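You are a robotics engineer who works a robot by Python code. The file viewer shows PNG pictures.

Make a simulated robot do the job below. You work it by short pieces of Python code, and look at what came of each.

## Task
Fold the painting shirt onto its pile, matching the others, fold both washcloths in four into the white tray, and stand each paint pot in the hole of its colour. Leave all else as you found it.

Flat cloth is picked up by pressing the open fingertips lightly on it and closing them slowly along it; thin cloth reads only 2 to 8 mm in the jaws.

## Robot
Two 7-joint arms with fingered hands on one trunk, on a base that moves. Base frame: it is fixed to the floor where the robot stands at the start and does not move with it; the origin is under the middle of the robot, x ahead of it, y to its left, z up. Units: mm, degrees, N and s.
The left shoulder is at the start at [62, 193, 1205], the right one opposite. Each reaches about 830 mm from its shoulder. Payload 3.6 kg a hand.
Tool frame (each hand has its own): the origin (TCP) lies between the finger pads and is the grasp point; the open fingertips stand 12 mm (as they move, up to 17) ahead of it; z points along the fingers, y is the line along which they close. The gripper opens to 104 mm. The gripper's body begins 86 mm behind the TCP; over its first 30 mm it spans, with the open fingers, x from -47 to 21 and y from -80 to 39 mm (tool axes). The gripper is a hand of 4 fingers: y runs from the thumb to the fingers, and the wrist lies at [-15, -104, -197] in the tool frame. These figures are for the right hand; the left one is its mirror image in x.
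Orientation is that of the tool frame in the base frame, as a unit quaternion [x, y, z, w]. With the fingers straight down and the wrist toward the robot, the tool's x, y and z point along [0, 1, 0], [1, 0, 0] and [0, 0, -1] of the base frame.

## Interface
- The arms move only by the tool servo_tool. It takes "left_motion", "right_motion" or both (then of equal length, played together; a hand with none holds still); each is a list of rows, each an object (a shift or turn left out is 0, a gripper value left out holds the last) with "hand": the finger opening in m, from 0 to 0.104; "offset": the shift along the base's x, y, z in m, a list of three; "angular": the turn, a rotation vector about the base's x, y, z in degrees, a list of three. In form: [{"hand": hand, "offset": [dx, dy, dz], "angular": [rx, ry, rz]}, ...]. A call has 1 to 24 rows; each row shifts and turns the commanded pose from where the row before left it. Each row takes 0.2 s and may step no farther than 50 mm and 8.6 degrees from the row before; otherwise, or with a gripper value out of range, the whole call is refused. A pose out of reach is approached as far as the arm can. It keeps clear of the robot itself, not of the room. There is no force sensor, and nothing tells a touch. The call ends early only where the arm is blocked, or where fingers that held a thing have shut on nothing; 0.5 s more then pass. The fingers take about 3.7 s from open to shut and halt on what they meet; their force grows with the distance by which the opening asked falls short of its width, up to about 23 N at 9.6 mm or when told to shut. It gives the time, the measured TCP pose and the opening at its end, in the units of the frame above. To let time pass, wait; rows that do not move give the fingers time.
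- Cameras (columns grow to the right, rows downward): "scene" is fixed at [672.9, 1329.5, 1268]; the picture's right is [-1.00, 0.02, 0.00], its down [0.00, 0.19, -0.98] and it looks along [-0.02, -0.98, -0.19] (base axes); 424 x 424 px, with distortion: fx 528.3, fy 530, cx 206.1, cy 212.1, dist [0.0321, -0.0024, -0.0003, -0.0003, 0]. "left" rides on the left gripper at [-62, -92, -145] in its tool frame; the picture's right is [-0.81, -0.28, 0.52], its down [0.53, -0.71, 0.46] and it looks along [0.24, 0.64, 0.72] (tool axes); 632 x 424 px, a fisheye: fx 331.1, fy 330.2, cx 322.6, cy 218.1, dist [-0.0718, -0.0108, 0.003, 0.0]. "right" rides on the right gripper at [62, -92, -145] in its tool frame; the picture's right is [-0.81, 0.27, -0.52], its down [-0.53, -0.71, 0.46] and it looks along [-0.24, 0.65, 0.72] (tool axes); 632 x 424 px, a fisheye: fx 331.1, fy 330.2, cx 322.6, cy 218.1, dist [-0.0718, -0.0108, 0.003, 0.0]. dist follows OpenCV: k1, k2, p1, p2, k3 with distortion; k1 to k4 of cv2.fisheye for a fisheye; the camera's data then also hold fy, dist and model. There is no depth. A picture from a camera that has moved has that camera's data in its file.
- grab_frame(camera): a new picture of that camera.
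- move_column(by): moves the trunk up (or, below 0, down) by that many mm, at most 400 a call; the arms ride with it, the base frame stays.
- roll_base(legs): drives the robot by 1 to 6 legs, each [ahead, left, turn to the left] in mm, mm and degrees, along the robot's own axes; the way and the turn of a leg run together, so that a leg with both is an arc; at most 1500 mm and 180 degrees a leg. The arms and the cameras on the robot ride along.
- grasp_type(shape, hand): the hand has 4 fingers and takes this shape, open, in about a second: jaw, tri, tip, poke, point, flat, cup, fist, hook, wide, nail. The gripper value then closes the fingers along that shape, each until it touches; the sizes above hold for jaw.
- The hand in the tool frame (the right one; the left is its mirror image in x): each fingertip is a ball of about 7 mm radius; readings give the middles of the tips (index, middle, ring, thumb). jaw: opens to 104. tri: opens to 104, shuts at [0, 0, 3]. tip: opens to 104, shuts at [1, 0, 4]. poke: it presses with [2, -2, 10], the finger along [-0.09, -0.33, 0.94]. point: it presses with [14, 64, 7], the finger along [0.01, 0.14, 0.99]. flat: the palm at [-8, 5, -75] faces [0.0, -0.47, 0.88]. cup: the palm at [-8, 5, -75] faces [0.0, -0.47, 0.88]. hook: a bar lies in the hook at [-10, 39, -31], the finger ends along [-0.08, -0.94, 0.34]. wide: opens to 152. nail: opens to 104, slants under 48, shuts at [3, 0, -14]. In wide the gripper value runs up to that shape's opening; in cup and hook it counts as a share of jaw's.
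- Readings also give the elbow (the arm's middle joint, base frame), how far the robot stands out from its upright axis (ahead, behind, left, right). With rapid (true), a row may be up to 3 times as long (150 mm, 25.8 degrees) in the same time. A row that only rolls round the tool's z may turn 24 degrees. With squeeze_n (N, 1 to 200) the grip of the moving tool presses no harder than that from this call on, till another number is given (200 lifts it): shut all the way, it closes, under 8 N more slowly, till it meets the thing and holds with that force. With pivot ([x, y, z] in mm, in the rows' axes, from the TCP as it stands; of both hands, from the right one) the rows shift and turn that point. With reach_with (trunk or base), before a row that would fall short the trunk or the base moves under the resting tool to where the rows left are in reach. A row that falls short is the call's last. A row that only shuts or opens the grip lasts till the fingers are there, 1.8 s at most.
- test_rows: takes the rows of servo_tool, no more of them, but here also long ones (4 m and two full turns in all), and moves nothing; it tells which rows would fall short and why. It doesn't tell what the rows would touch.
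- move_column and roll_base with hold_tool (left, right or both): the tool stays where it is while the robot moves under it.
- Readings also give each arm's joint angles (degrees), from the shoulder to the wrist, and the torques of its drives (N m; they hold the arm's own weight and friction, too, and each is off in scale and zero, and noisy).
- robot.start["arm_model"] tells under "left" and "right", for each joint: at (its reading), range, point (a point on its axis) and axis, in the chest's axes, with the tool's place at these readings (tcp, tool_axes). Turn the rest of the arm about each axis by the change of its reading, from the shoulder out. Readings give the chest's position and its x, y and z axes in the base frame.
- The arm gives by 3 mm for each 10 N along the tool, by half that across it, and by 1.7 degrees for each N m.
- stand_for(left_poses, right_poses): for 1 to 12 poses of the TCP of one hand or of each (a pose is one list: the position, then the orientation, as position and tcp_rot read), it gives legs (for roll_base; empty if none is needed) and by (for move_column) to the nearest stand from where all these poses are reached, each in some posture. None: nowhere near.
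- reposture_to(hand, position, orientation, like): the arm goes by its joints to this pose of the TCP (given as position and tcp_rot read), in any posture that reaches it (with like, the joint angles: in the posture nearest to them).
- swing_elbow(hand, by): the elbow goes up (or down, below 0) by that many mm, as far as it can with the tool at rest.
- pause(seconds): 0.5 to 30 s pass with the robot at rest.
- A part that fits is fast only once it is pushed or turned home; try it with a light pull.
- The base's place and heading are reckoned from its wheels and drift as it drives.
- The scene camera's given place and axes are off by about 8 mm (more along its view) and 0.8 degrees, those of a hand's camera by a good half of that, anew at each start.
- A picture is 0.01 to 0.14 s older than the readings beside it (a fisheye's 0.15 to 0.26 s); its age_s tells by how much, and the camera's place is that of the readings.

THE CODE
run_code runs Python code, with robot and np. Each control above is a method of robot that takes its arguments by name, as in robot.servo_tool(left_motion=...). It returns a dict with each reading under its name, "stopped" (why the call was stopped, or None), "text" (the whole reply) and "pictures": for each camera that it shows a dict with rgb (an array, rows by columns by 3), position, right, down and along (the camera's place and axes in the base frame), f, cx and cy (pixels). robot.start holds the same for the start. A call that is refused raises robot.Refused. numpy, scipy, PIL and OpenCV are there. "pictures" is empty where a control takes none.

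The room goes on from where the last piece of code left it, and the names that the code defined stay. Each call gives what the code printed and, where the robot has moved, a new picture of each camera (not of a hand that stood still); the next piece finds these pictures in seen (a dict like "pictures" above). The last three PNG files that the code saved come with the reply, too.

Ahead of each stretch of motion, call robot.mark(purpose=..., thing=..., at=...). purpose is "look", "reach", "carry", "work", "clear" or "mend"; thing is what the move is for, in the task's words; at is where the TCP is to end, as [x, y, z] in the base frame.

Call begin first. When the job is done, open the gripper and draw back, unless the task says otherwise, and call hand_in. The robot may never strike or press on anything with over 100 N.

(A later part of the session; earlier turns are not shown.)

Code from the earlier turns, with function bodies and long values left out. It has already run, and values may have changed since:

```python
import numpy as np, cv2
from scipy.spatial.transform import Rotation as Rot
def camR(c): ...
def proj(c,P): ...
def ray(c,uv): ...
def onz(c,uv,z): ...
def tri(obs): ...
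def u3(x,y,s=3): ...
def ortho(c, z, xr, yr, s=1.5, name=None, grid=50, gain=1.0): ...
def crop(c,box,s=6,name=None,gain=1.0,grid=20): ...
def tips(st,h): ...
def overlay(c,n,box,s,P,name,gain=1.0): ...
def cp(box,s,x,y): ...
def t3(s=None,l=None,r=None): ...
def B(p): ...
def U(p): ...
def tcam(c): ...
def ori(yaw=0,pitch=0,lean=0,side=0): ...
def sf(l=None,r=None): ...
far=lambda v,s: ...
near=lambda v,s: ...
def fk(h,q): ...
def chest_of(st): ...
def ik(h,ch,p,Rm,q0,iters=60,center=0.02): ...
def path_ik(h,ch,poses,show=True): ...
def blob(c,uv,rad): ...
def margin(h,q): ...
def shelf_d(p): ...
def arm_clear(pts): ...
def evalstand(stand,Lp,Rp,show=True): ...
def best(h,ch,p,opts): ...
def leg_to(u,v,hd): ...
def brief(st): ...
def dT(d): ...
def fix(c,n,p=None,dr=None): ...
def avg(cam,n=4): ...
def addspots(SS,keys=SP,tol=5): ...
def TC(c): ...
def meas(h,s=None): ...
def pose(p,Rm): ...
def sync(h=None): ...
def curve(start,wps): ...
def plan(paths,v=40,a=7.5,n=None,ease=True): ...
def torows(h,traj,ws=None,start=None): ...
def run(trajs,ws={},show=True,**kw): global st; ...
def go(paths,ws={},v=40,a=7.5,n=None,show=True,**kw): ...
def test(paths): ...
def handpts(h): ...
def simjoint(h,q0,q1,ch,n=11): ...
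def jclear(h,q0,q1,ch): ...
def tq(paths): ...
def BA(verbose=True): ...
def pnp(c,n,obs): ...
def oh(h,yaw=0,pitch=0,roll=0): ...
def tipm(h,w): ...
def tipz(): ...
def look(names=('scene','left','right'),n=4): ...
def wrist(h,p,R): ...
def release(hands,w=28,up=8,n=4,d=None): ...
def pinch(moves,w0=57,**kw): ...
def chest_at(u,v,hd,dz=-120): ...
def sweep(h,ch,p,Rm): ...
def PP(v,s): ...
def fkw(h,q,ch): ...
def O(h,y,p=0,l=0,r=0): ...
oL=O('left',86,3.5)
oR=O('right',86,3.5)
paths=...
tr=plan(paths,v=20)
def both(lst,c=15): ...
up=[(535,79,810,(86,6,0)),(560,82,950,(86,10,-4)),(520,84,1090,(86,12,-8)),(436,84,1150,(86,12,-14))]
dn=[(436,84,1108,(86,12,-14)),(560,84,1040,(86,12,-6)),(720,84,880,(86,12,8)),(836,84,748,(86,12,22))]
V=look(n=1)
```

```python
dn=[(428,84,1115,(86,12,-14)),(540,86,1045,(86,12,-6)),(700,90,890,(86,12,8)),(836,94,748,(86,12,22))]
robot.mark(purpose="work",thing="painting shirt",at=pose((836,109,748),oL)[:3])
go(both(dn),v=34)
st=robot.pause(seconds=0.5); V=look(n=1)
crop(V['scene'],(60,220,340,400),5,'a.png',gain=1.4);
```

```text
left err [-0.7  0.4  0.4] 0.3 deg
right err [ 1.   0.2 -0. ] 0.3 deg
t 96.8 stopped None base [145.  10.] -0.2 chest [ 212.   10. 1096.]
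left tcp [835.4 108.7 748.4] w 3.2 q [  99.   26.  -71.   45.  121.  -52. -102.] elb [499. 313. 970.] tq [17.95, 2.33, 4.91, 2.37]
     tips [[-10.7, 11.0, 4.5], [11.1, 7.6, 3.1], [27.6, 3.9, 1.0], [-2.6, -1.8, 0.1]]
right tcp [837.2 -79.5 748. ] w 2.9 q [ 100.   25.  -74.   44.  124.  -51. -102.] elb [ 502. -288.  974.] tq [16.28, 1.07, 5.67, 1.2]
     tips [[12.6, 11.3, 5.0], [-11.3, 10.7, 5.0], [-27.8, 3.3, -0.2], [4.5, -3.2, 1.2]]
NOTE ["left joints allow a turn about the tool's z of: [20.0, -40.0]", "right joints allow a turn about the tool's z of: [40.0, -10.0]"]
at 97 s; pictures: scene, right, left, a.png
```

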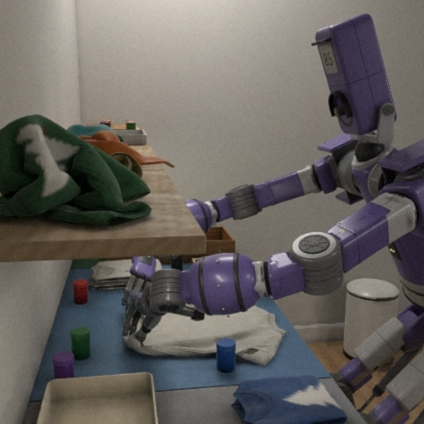

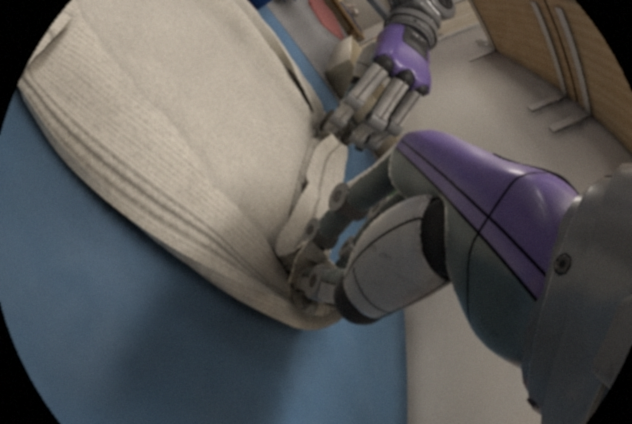

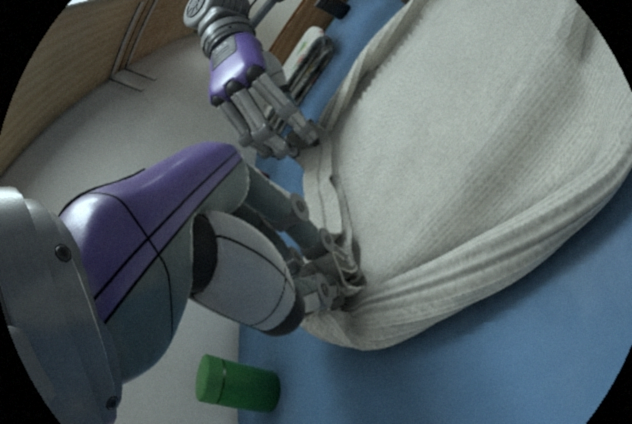

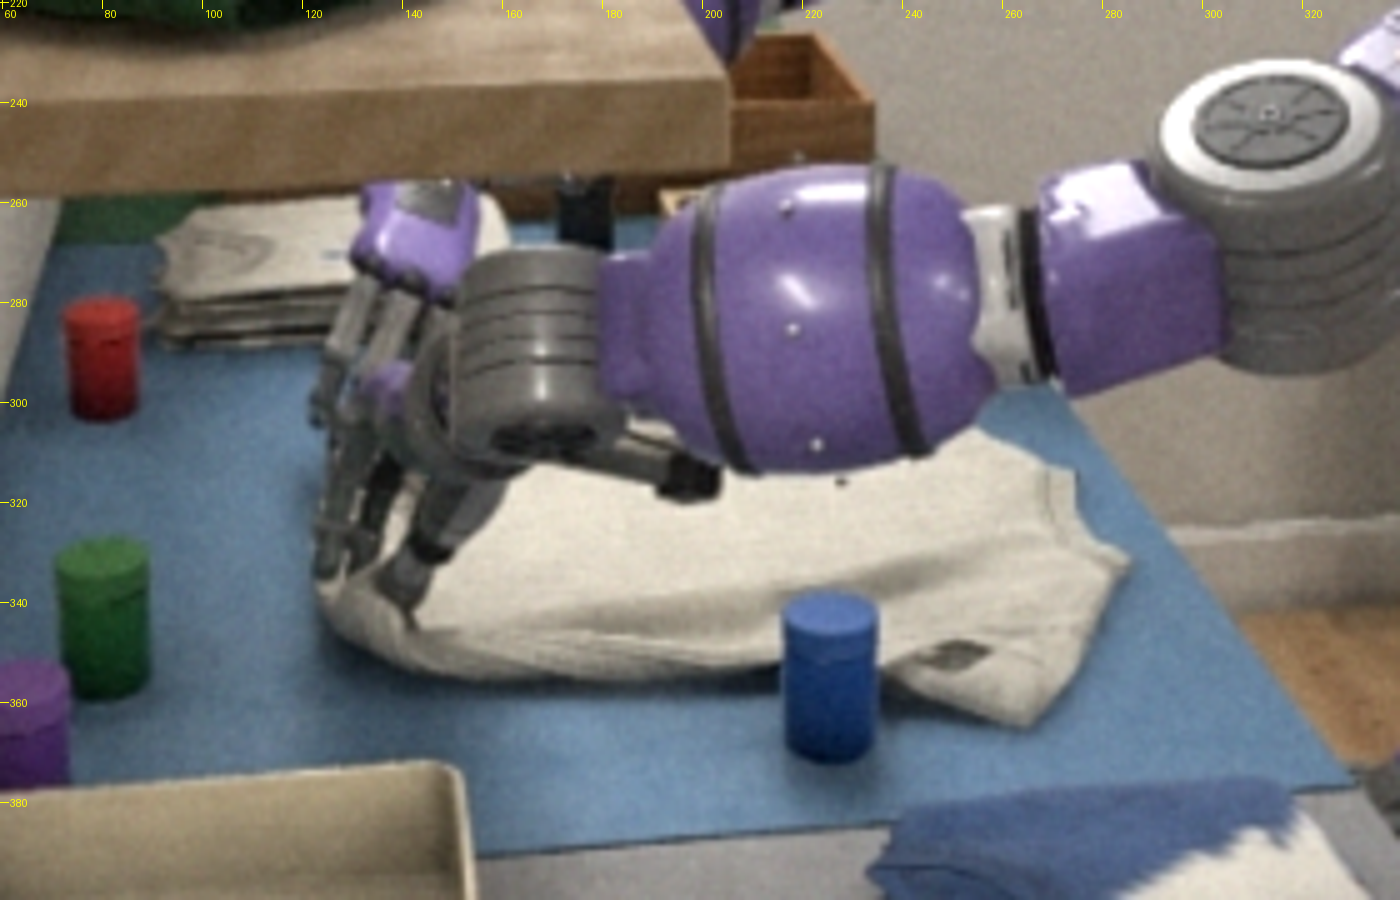

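```python
for u,l,y in [(872,22,86),(872,22,70),(866,20,65),(872,28,80)]:
    print(u,l,y,tq(both([(u,97,742,(y,14,l))])))
```

```text
872 22 86 ['left hand would fall short: row 1 (row 1: the arm is stretched; short by 13.0 mm and 1.0 degrees; the last pose is in reach with the trunk moved by -1', 'right hand would fall short: row 1 (row 1: the arm is stretched; short by 14.0 mm and 1.0 degrees; the last pose is in reach with the trunk moved by -']
872 22 70 ['every row is in reach']
866 20 65 ['every row is in reach']
872 28 80 ['every row is in reach']
at 97 s; pictures: scene
```

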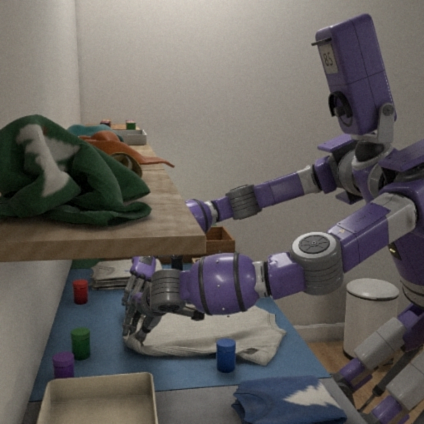

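```python
go(both([(876,97,748,(70,14,24))]),v=16,show=False)
robot.mark(purpose="clear",thing="painting shirt",at=pose((690,205,900),oL)[:3])
release(['left','right'],34,10,5)
p=both([(850,105,810,(66,12,22)),(680,200,905,(25,0,0))]); print(tq(p))
go(p,{'left':50,'right':50},v=38)
st=robot.pause(seconds=0.5); V=look(n=2)
def views(ur=(400,1000),vr=(-300,320),z=728,s=1.9):
    crop(V['scene'],(60,220,340,400),5,'a.png',gain=1.4);
    ortho(TC(V['left']),z,ur,vr,s,'b.png');
    ortho(TC(V['right']),z,ur,vr,s,'c.png',gain=1.2);
views()
```

```text
['every row is in reach']
left err [-0.3  0.3  0.3] 0.3 deg
right err [ 1.  -0.4  0.2] 0.2 deg
t 103.2 stopped None base [145.  10.] -0.2 chest [ 212.   10. 1097.]
left tcp [679.7 214.5 905.3] w 48.6 q [ 141.   65. -108.  116.   77.  -52.   32.] elb [ 383.  473. 1124.] tq [11.1, -1.83, 7.12, -0.38]
     tips [[-5.1, 31.9, 3.4], [11.1, 32.2, 3.7], [27.8, 32.8, 0.0], [-0.6, -32.3, 2.8]]
right tcp [ 681.2 -186.2  905.2] w 49.6 q [ 146.   62. -114.  116.   77.  -50.   34.] elb [ 389. -446. 1139.] tq [10.44, -3.6, 8.21, -1.51]
     tips [[6.0, 31.1, 3.9], [-10.9, 32.2, 4.5], [-27.6, 32.7, 0.0], [0.4, -33.2, 2.9]]
NOTE ["left joints allow a turn about the tool's z of: [180.0, -150.0]", "right joints allow a turn about the tool's z of: [150.0, -180.0]"]
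at 104 s; pictures: scene, right, left, a.png, b.png, c.png
```

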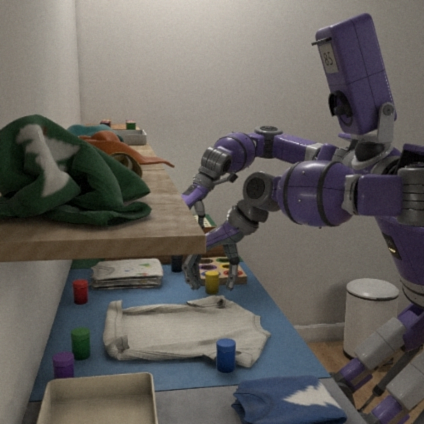

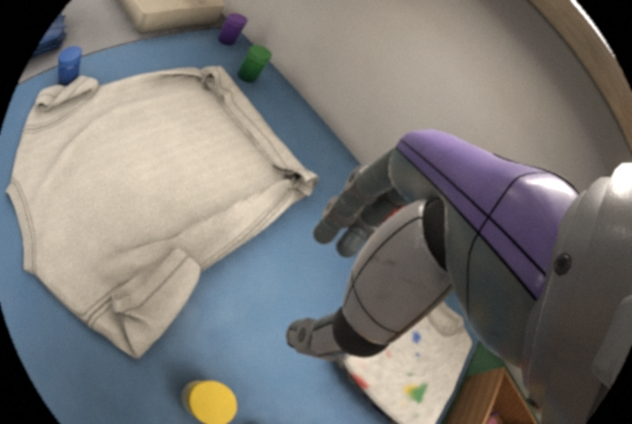

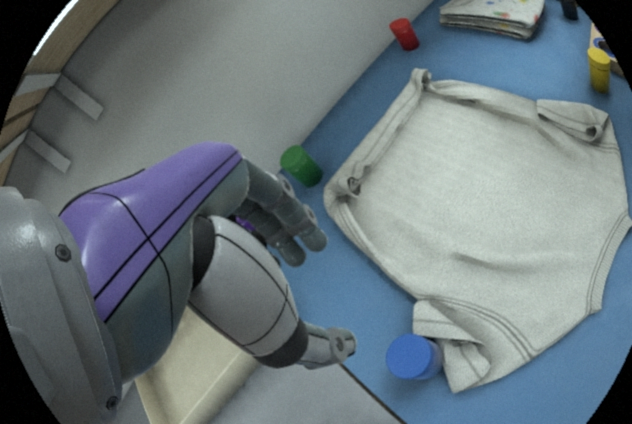

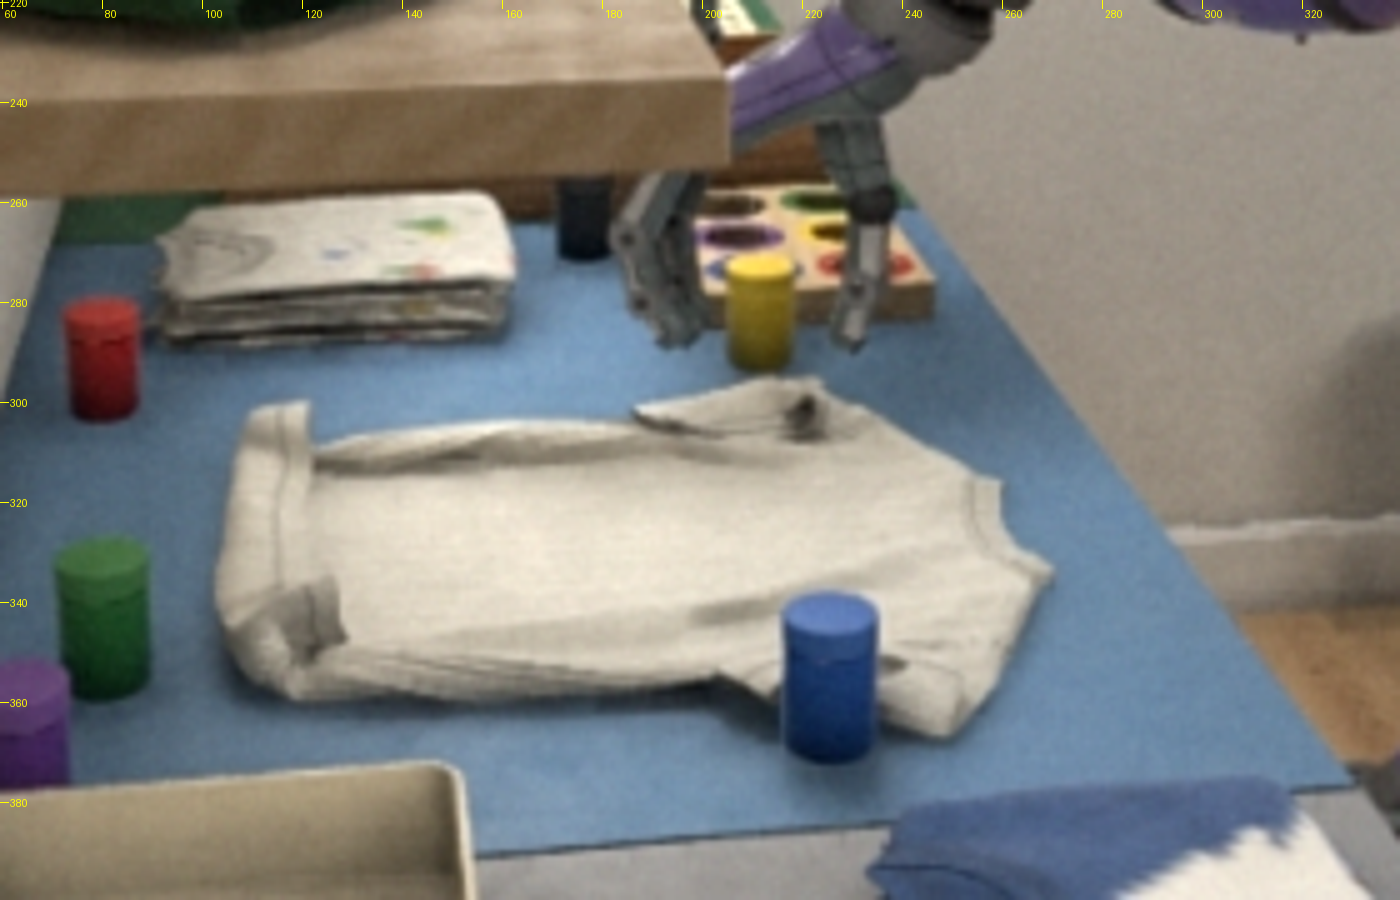

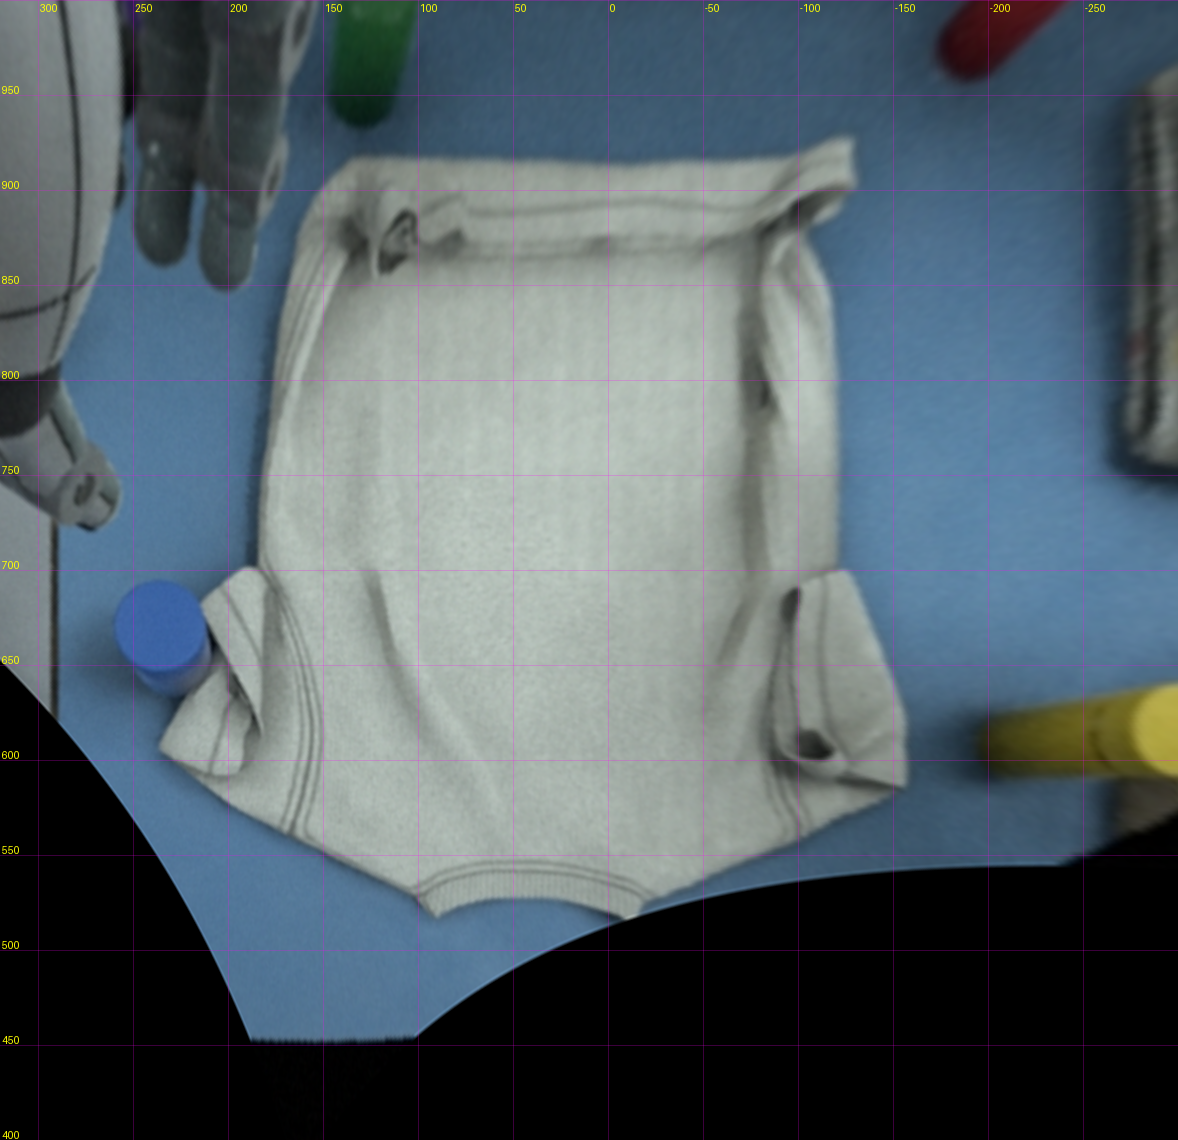

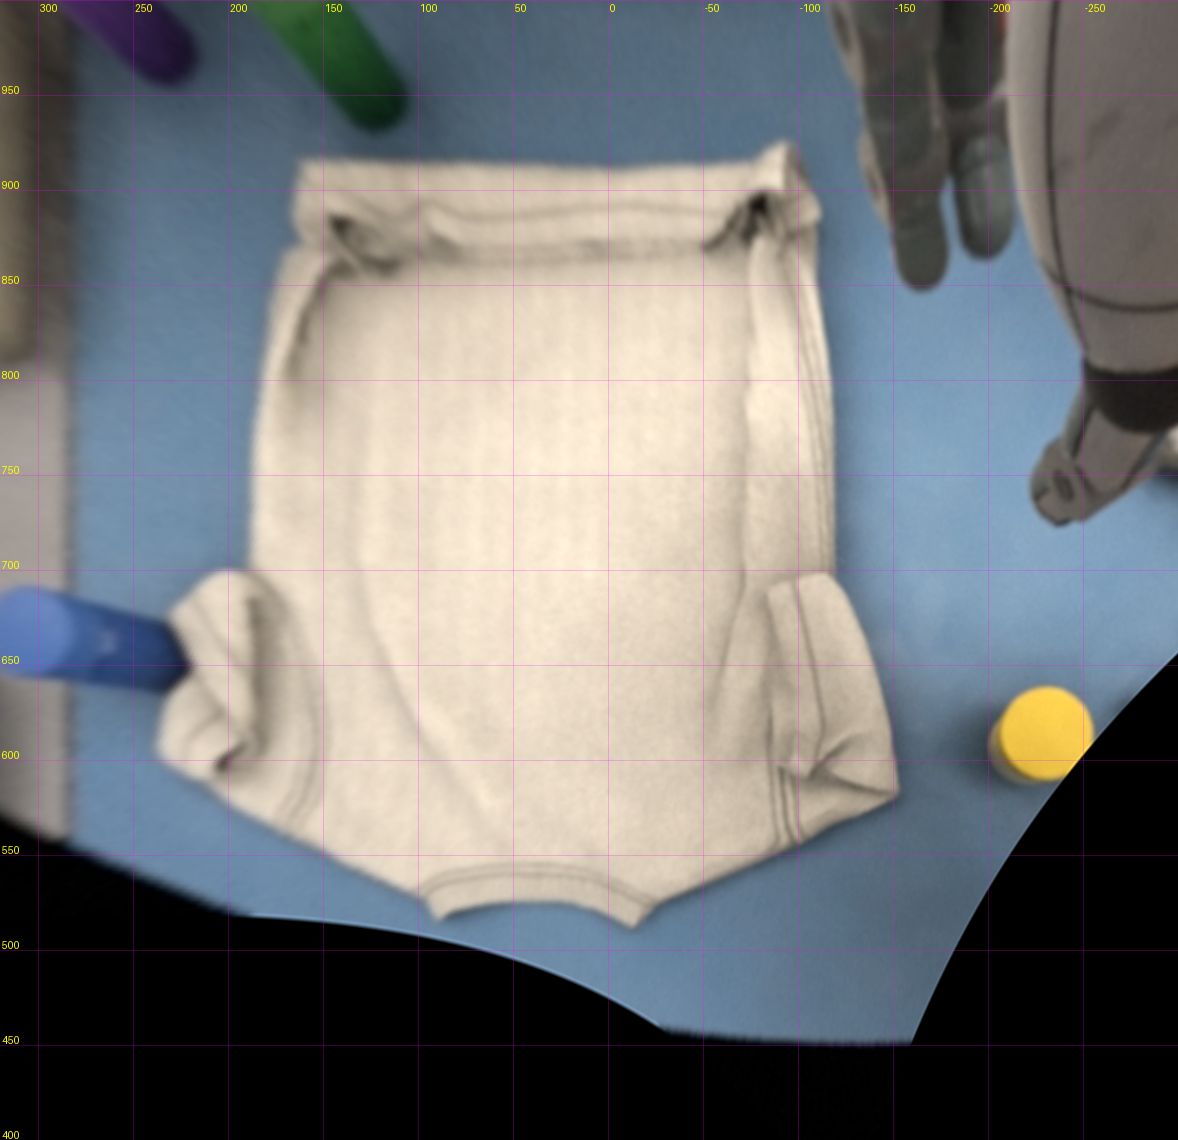

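```python
p=both([(590,120,800,(65,2,0)),(566,82,755,(78,1.5,0)),(565,80,731.5,(78,1.5,0))],c=39)
p2=both([(513,81,731.5,(78,1.5,0))],c=15)
print(tq({h:p[h]+p2[h] for h in p}))
robot.mark(purpose="mend",thing="painting shirt",at=pose((513,96,732),oL)[:3])
go(p,v=30,show=False); tipz()
go(p2,v=16)
crop(avg('scene',1),(60,220,340,400),5,'a.png',gain=1.4);
```

```text
['every row is in reach']
left [730.6 730.  734.3 729.3] [9.34, 0.34, 4.91, 0.69, 0.18, 0.17, -0.11]
right [730.3 729.7 734.3 729.9] [9.34, -0.74, 4.86, 0.17, -0.19, 0.17, -0.2]
left err [-0.7 -0.4  1.6] 0.4 deg
right err [1.9 1.  2.7] 0.4 deg
t 107.6 stopped None base [145.  10.] -0.2 chest [ 212.   10. 1096.]
left tcp [512.5  94.8 733.1] w 49.8 q [ 116.   58. -116.  128.   67.  -29.   -3.] elb [ 415.  452. 1048.] tq [8.24, 0.88, 4.36, 2.39]
     tips [[-5.1, 31.9, 3.4], [12.0, 31.8, 4.4], [27.8, 32.8, 0.0], [0.7, -31.5, 2.7]]
right tcp [515.1 -65.8 734.2] w 50.5 q [ 121.   54. -122.  127.   66.  -26.    1.] elb [ 430. -421. 1062.] tq [7.69, -0.12, 3.68, 1.15]
     tips [[6.0, 31.1, 3.9], [-10.9, 32.2, 4.5], [-27.6, 32.7, 0.0], [0.4, -33.2, 2.9]]
NOTE ["left joints allow a turn about the tool's z of: [230.0, -100.0]", "right joints allow a turn about the tool's z of: [100.0, 0.0]"]
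at 108 s; pictures: scene, right, left, a.png
```

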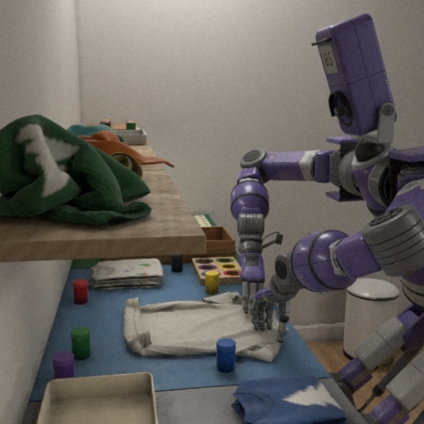

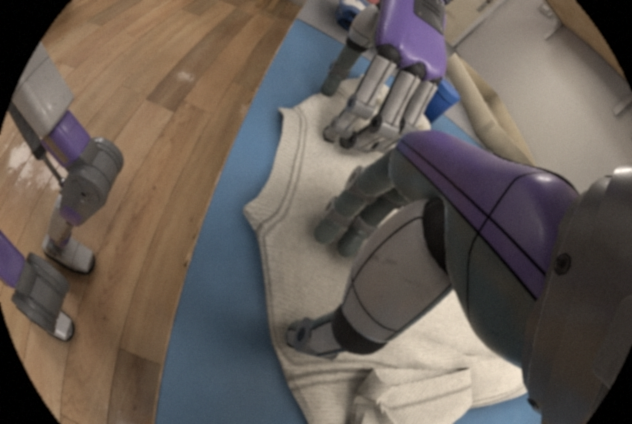

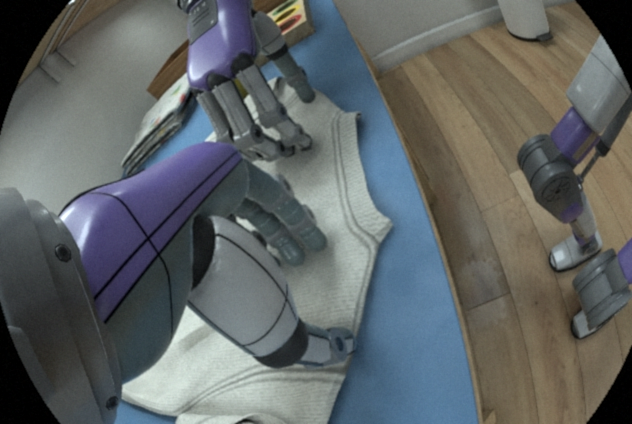

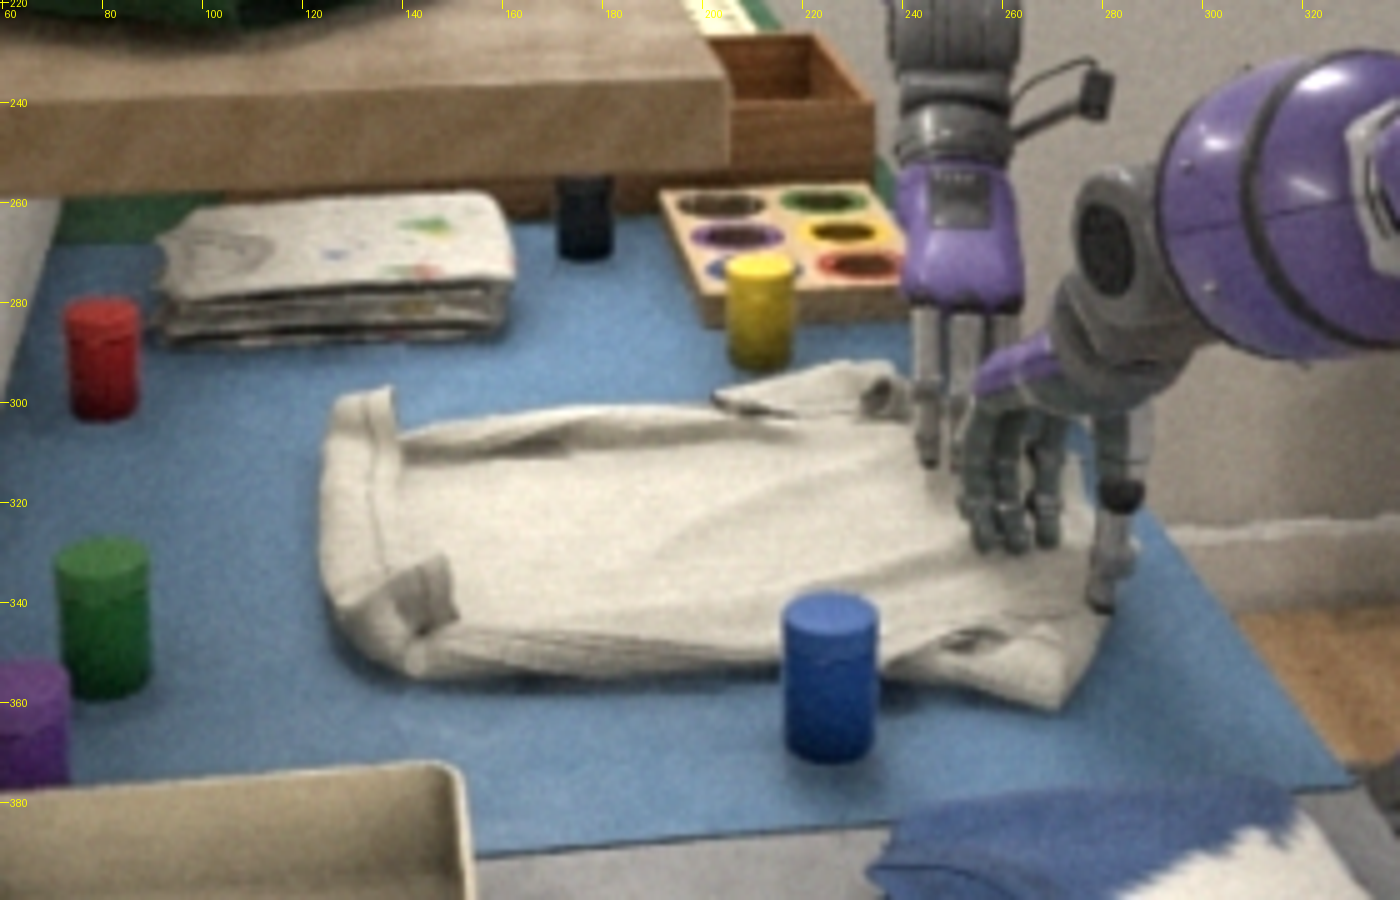

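```python
def digits(h,yaw,w,fix_at,which,zt,zf):
    """pose with the thumb ('t') or the fingers ('f') at fix_at (u,v); zt, zf: heights of the tip middles"""
    d=w+15.; pit=np.degrees(np.arcsin((zf-zt+0.9)/d)); Rm=oh(h,yaw,pit,0)
    T=Rm@np.array([0,-d/2,3.1]); F=Rm@np.array([0,d/2,4.0]); a=T if which=='t' else F
    p=np.array([fix_at[0]-a[0],fix_at[1]-a[1],zt-T[2]]); return p,Rm
p=both([(520,82,765,(76,1.5,0)),(765,85,800,(8,5,0))],c=12); print(tq(p))
robot.mark(purpose="mend",thing="painting shirt",at=pose((765,97,800),oL)[:3])
tr=plan(p,v=36); n=len(tr['left']); run(tr,{h:[None]*2+[18]*(n-2) for h in tr},show=False)
st=robot.pause(seconds=0.5); V=look(n=2); brief(st)
views(ur=(650,960),vr=(-200,220),z=730,s=3)
```

```text
['every row is in reach']
t 111.2 stopped None base [145.  10.] -0.2 chest [ 212.   10. 1096.]
left tcp [764.1  96.2 800. ] w 18.6 q [113.  37. -94.  99.  41. -61.  68.] elb [ 491.  368. 1036.] tq [15.34, 1.33, 7.43, 1.08]
     tips [[-6.3, 16.4, 4.0], [11.3, 15.8, 3.8], [28.1, 17.0, 0.2], [0.0, -17.0, 2.8]]
right tcp [766.1 -73.7 799.9] w 18.4 q [116.  36. -98.  98.  43. -59.  70.] elb [ 495. -343. 1048.] tq [14.5, -0.08, 8.36, 0.14]
     tips [[6.6, 16.2, 4.1], [-11.5, 15.3, 4.0], [-28.0, 16.3, -0.5], [0.2, -16.9, 3.2]]
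at 111 s; pictures: scene, right, left, a.png, b.png, c.png
```

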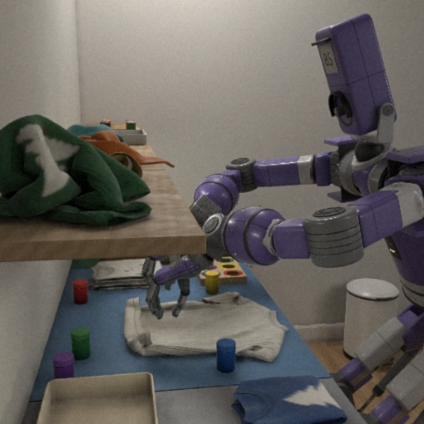

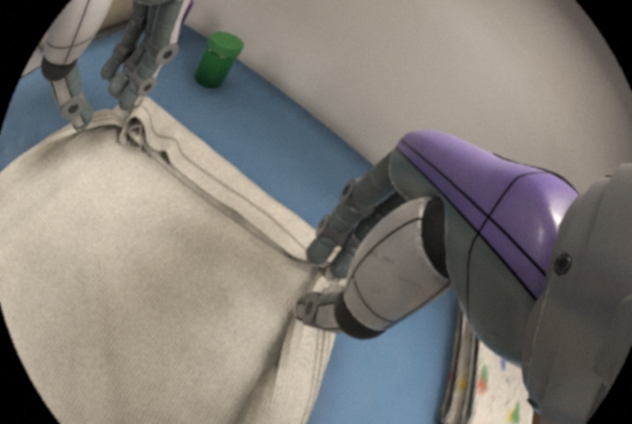

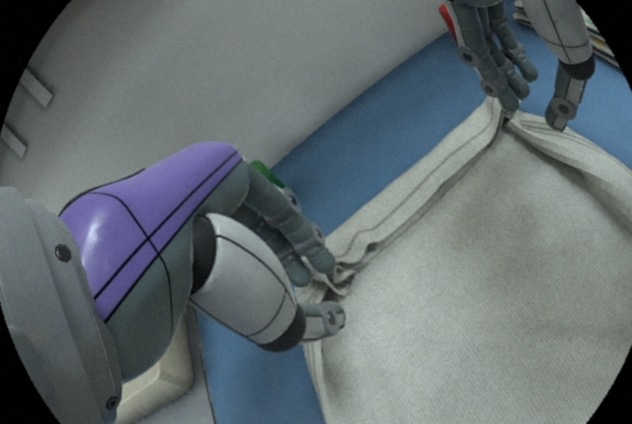

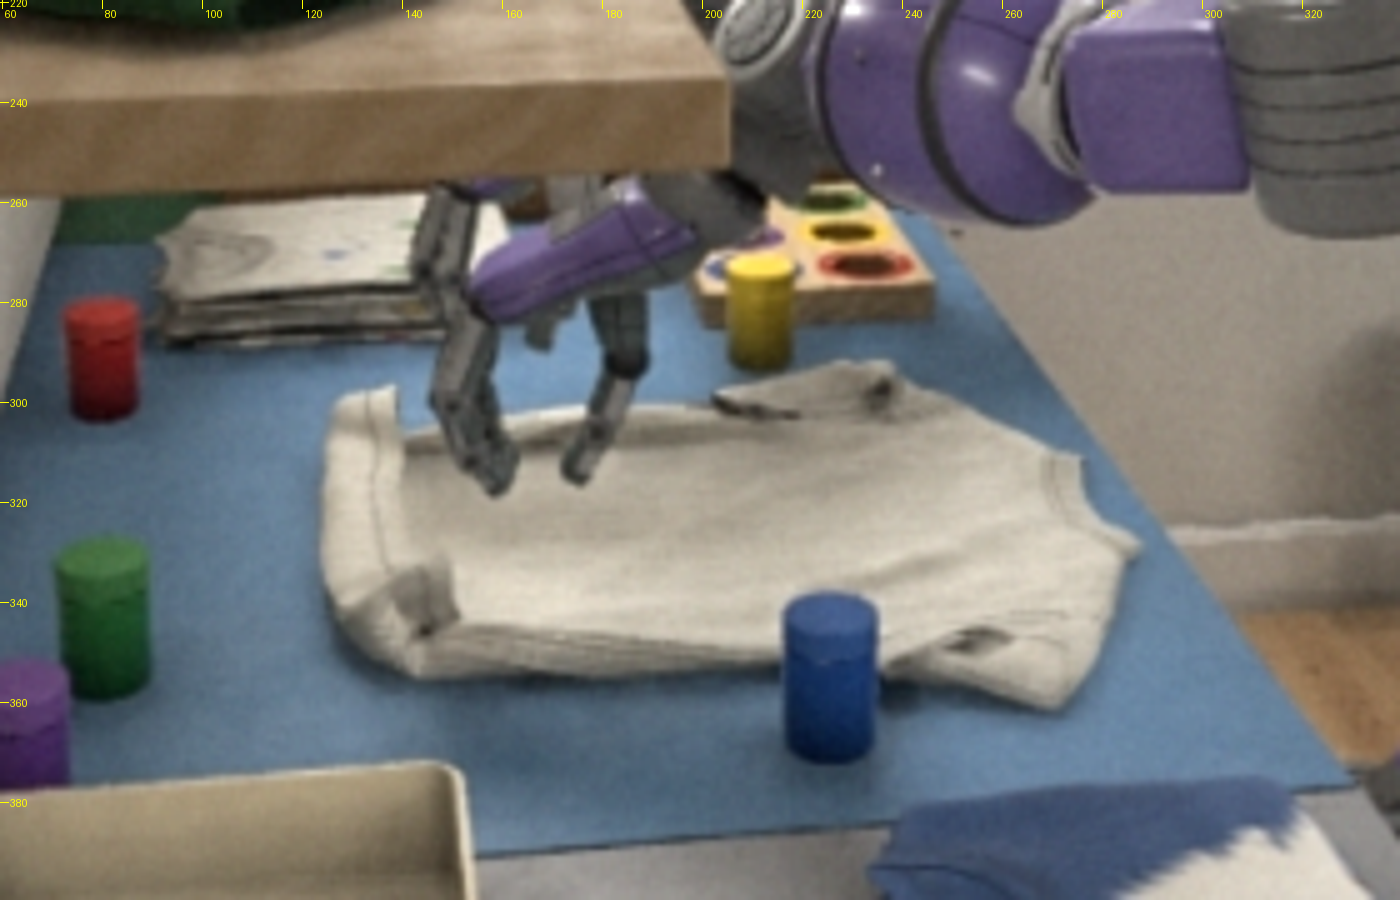

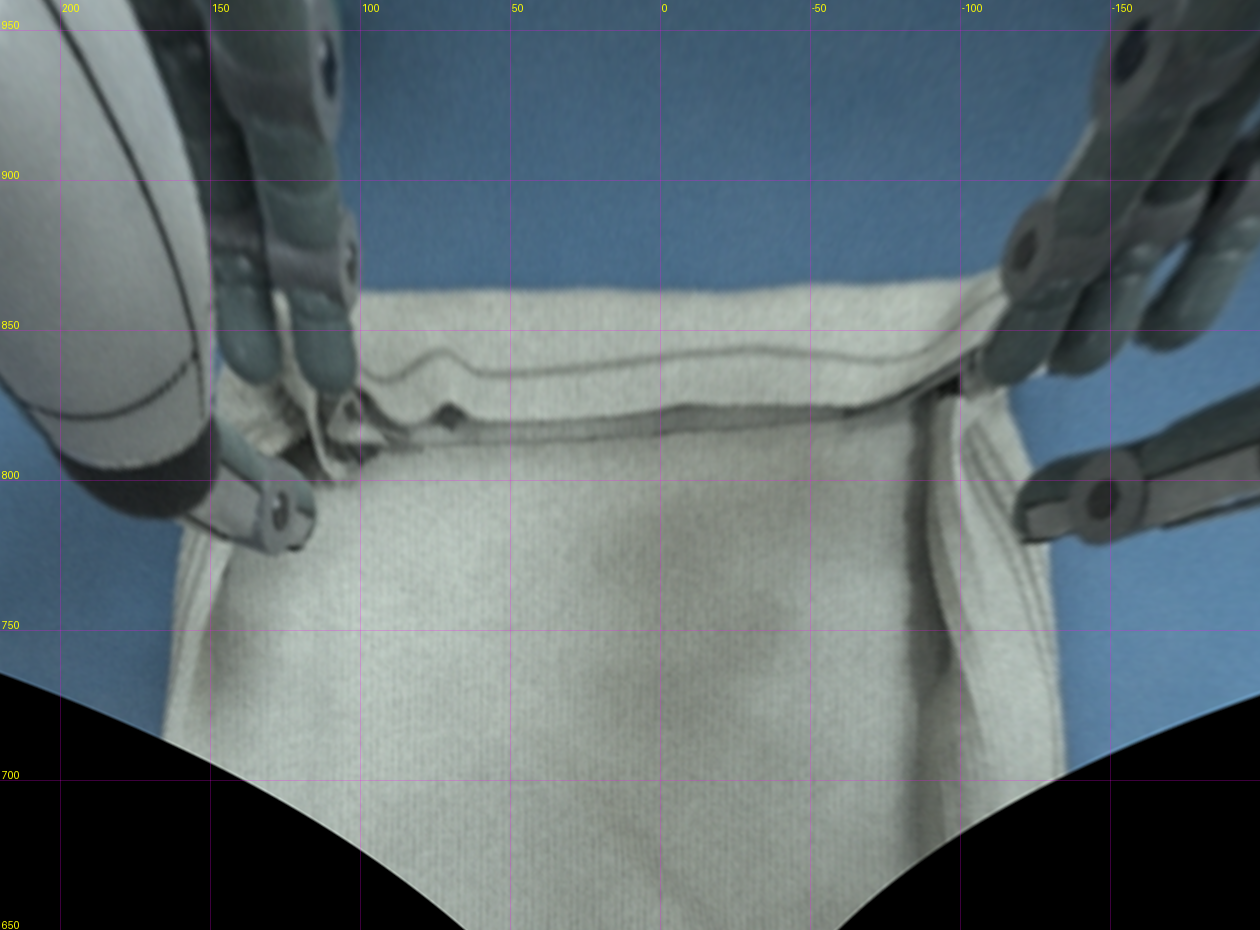

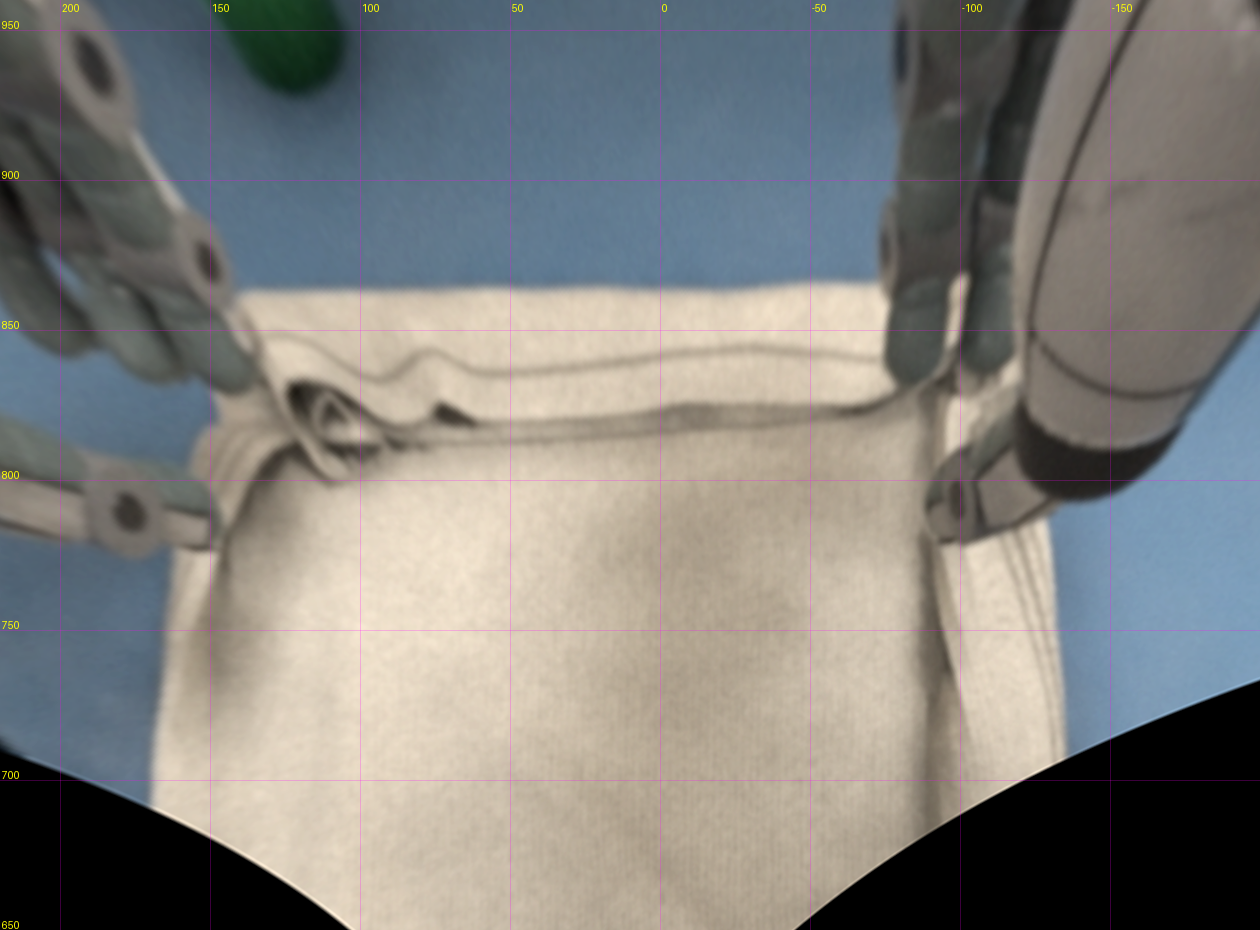

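```python
TH_={'left':(766,94),'right':(768,-66)}; YW={'left':-9,'right':9}
p={h:[digits(h,YW[h],18,TH_[h],'t',728.3,731.5)] for h in TH_}
ws=list(np.arange(23,104,5))+[104]
sw={h:[digits(h,YW[h],w,TH_[h],'t',728.3,731.5) for w in ws] for h in TH_}
print(tq({h:p[h]+[sw[h][-1]] for h in p}))
robot.mark(purpose="mend",thing="painting shirt",at=pose(*sw['left'][-1])[:3])
go(p,v=18,show=False); tipz()
run(sw,{h:ws for h in sw}); tipz()
crop(avg('scene',1),(60,220,340,400),5,'a.png',gain=1.4);
```

```text
['every row is in reach']
left [733.7 733.8 737.6 730.7] [14.45, 1.47, 6.39, 1.24, -0.32, 0.11, -0.02]
right [733.5 733.5 738.2 730.4] [12.86, 0.16, 6.17, 0.14, -0.34, 0.1, -0.21]
left err [-1.1  0.7  0.6] 0.3 deg
right err [ 1.1 -0.7  0.1] 0.2 deg
t 121.4 stopped None base [145.  10.] -0.2 chest [ 212.   10. 1096.]
left tcp [823.6  84.7 734. ] w 99.0 q [108.  25. -95.  73.  47. -48.  57.] elb [ 513.  309. 1006.] tq [17.54, 0.72, 6.52, 0.7]
     tips [[-5.5, 58.9, 3.2], [10.7, 59.3, 4.0], [26.9, 59.4, -0.1], [0.2, -60.1, 1.4]]
right tcp [827.9 -58.2 733.5] w 103.0 q [ 112.   23. -100.   70.   50.  -46.   58.] elb [ 520. -277. 1018.] tq [15.99, -0.28, 7.2, -0.27]
     tips [[6.0, 57.3, 2.4], [-10.4, 57.0, 3.6], [-28.1, 60.1, 0.9], [-0.2, -59.8, 0.7]]
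NOTE ["left joints allow a turn about the tool's z of: [20.0, -80.0]", "right joints allow a turn about the tool's z of: [70.0, -20.0]"]
left [733.1 732.4 736.5 730.2] [17.54, 0.72, 6.52, 0.7, -0.32, 0.4, -0.05]
right [732.9 731.8 734.6 730.9] [15.99, -0.28, 7.2, -0.27, -0.6, 0.42, -0.15]
at 121 s; pictures: scene, right, left, a.png
```

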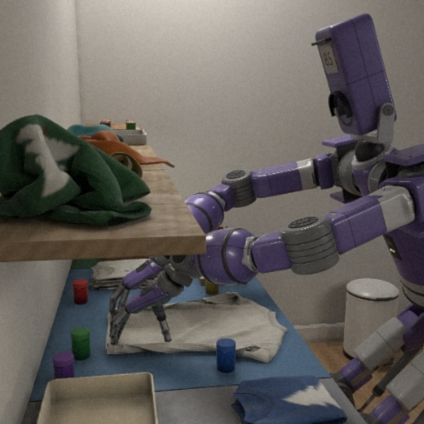

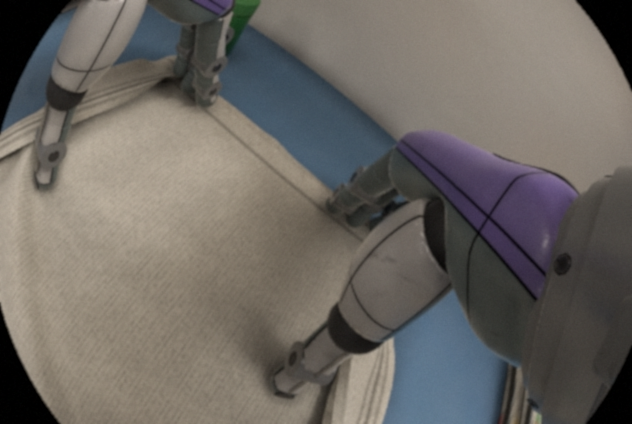

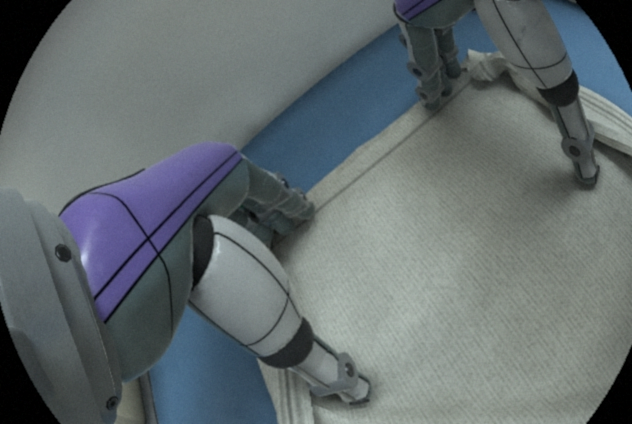

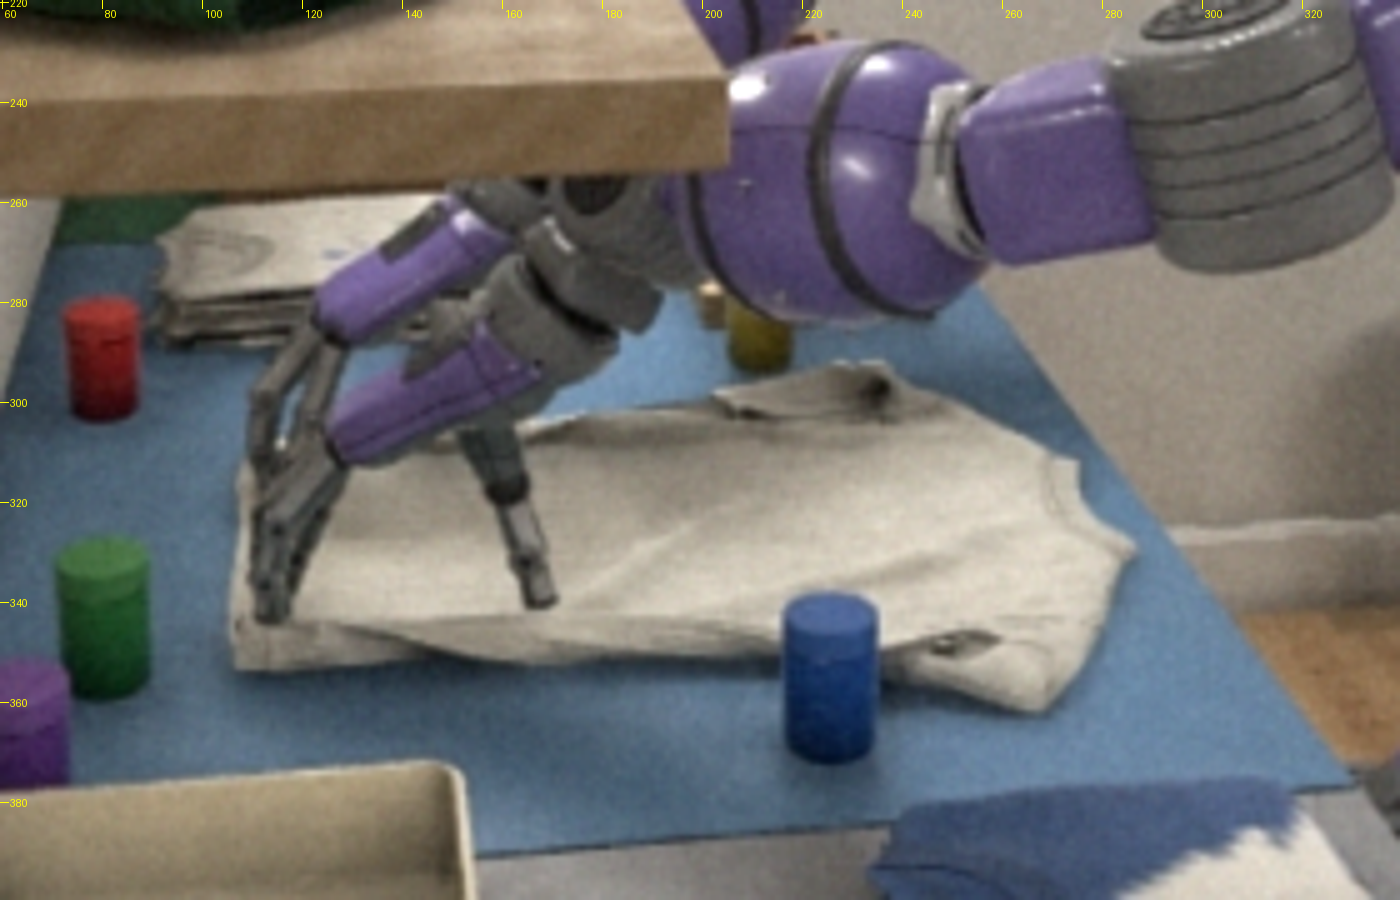

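```python
p={'left':[((822,90,775),O('left',10,3)),((770,190,870),O('left',25,3))],'right':[((820,-60,775),O('right',10,3)),((600,-110,880),O('right',30,3))]}
print(tq(p))
robot.mark(purpose="reach",thing="painting shirt",at=pose(*p['left'][-1])[:3])
tr=plan(p,v=36); n=len(tr['left']); run(tr,{h:[None]*1+[45]*(n-1) for h in tr},show=False)
st=robot.pause(seconds=0.5); V=look(n=2); brief(st)
views(ur=(430,960),vr=(-240,280),z=730,s=2.3)
```

```text
['every row is in reach']
t 124.4 stopped None base [145.  10.] -0.2 chest [ 212.   10. 1096.]
left tcp [769.3 190.1 870.1] w 44.3 q [122.  52. -92.  96.  73. -50.  25.] elb [ 445.  430. 1077.] tq [15.11, 0.09, 7.73, 0.1]
     tips [[-6.0, 30.1, 3.3], [11.4, 29.8, 4.2], [28.0, 31.0, 0.5], [-0.2, -29.3, 3.0]]
right tcp [ 601.3 -111.3  879.8] w 44.3 q [127.  63. -97. 136.  57. -59.  53.] elb [ 397. -446. 1092.] tq [9.7, -0.85, 7.37, -0.48]
     tips [[5.9, 30.2, 4.2], [-10.9, 29.5, 3.7], [-26.6, 30.7, 0.2], [0.3, -30.5, 3.4]]
at 124 s; pictures: scene, right, left, a.png, b.png, c.png
```

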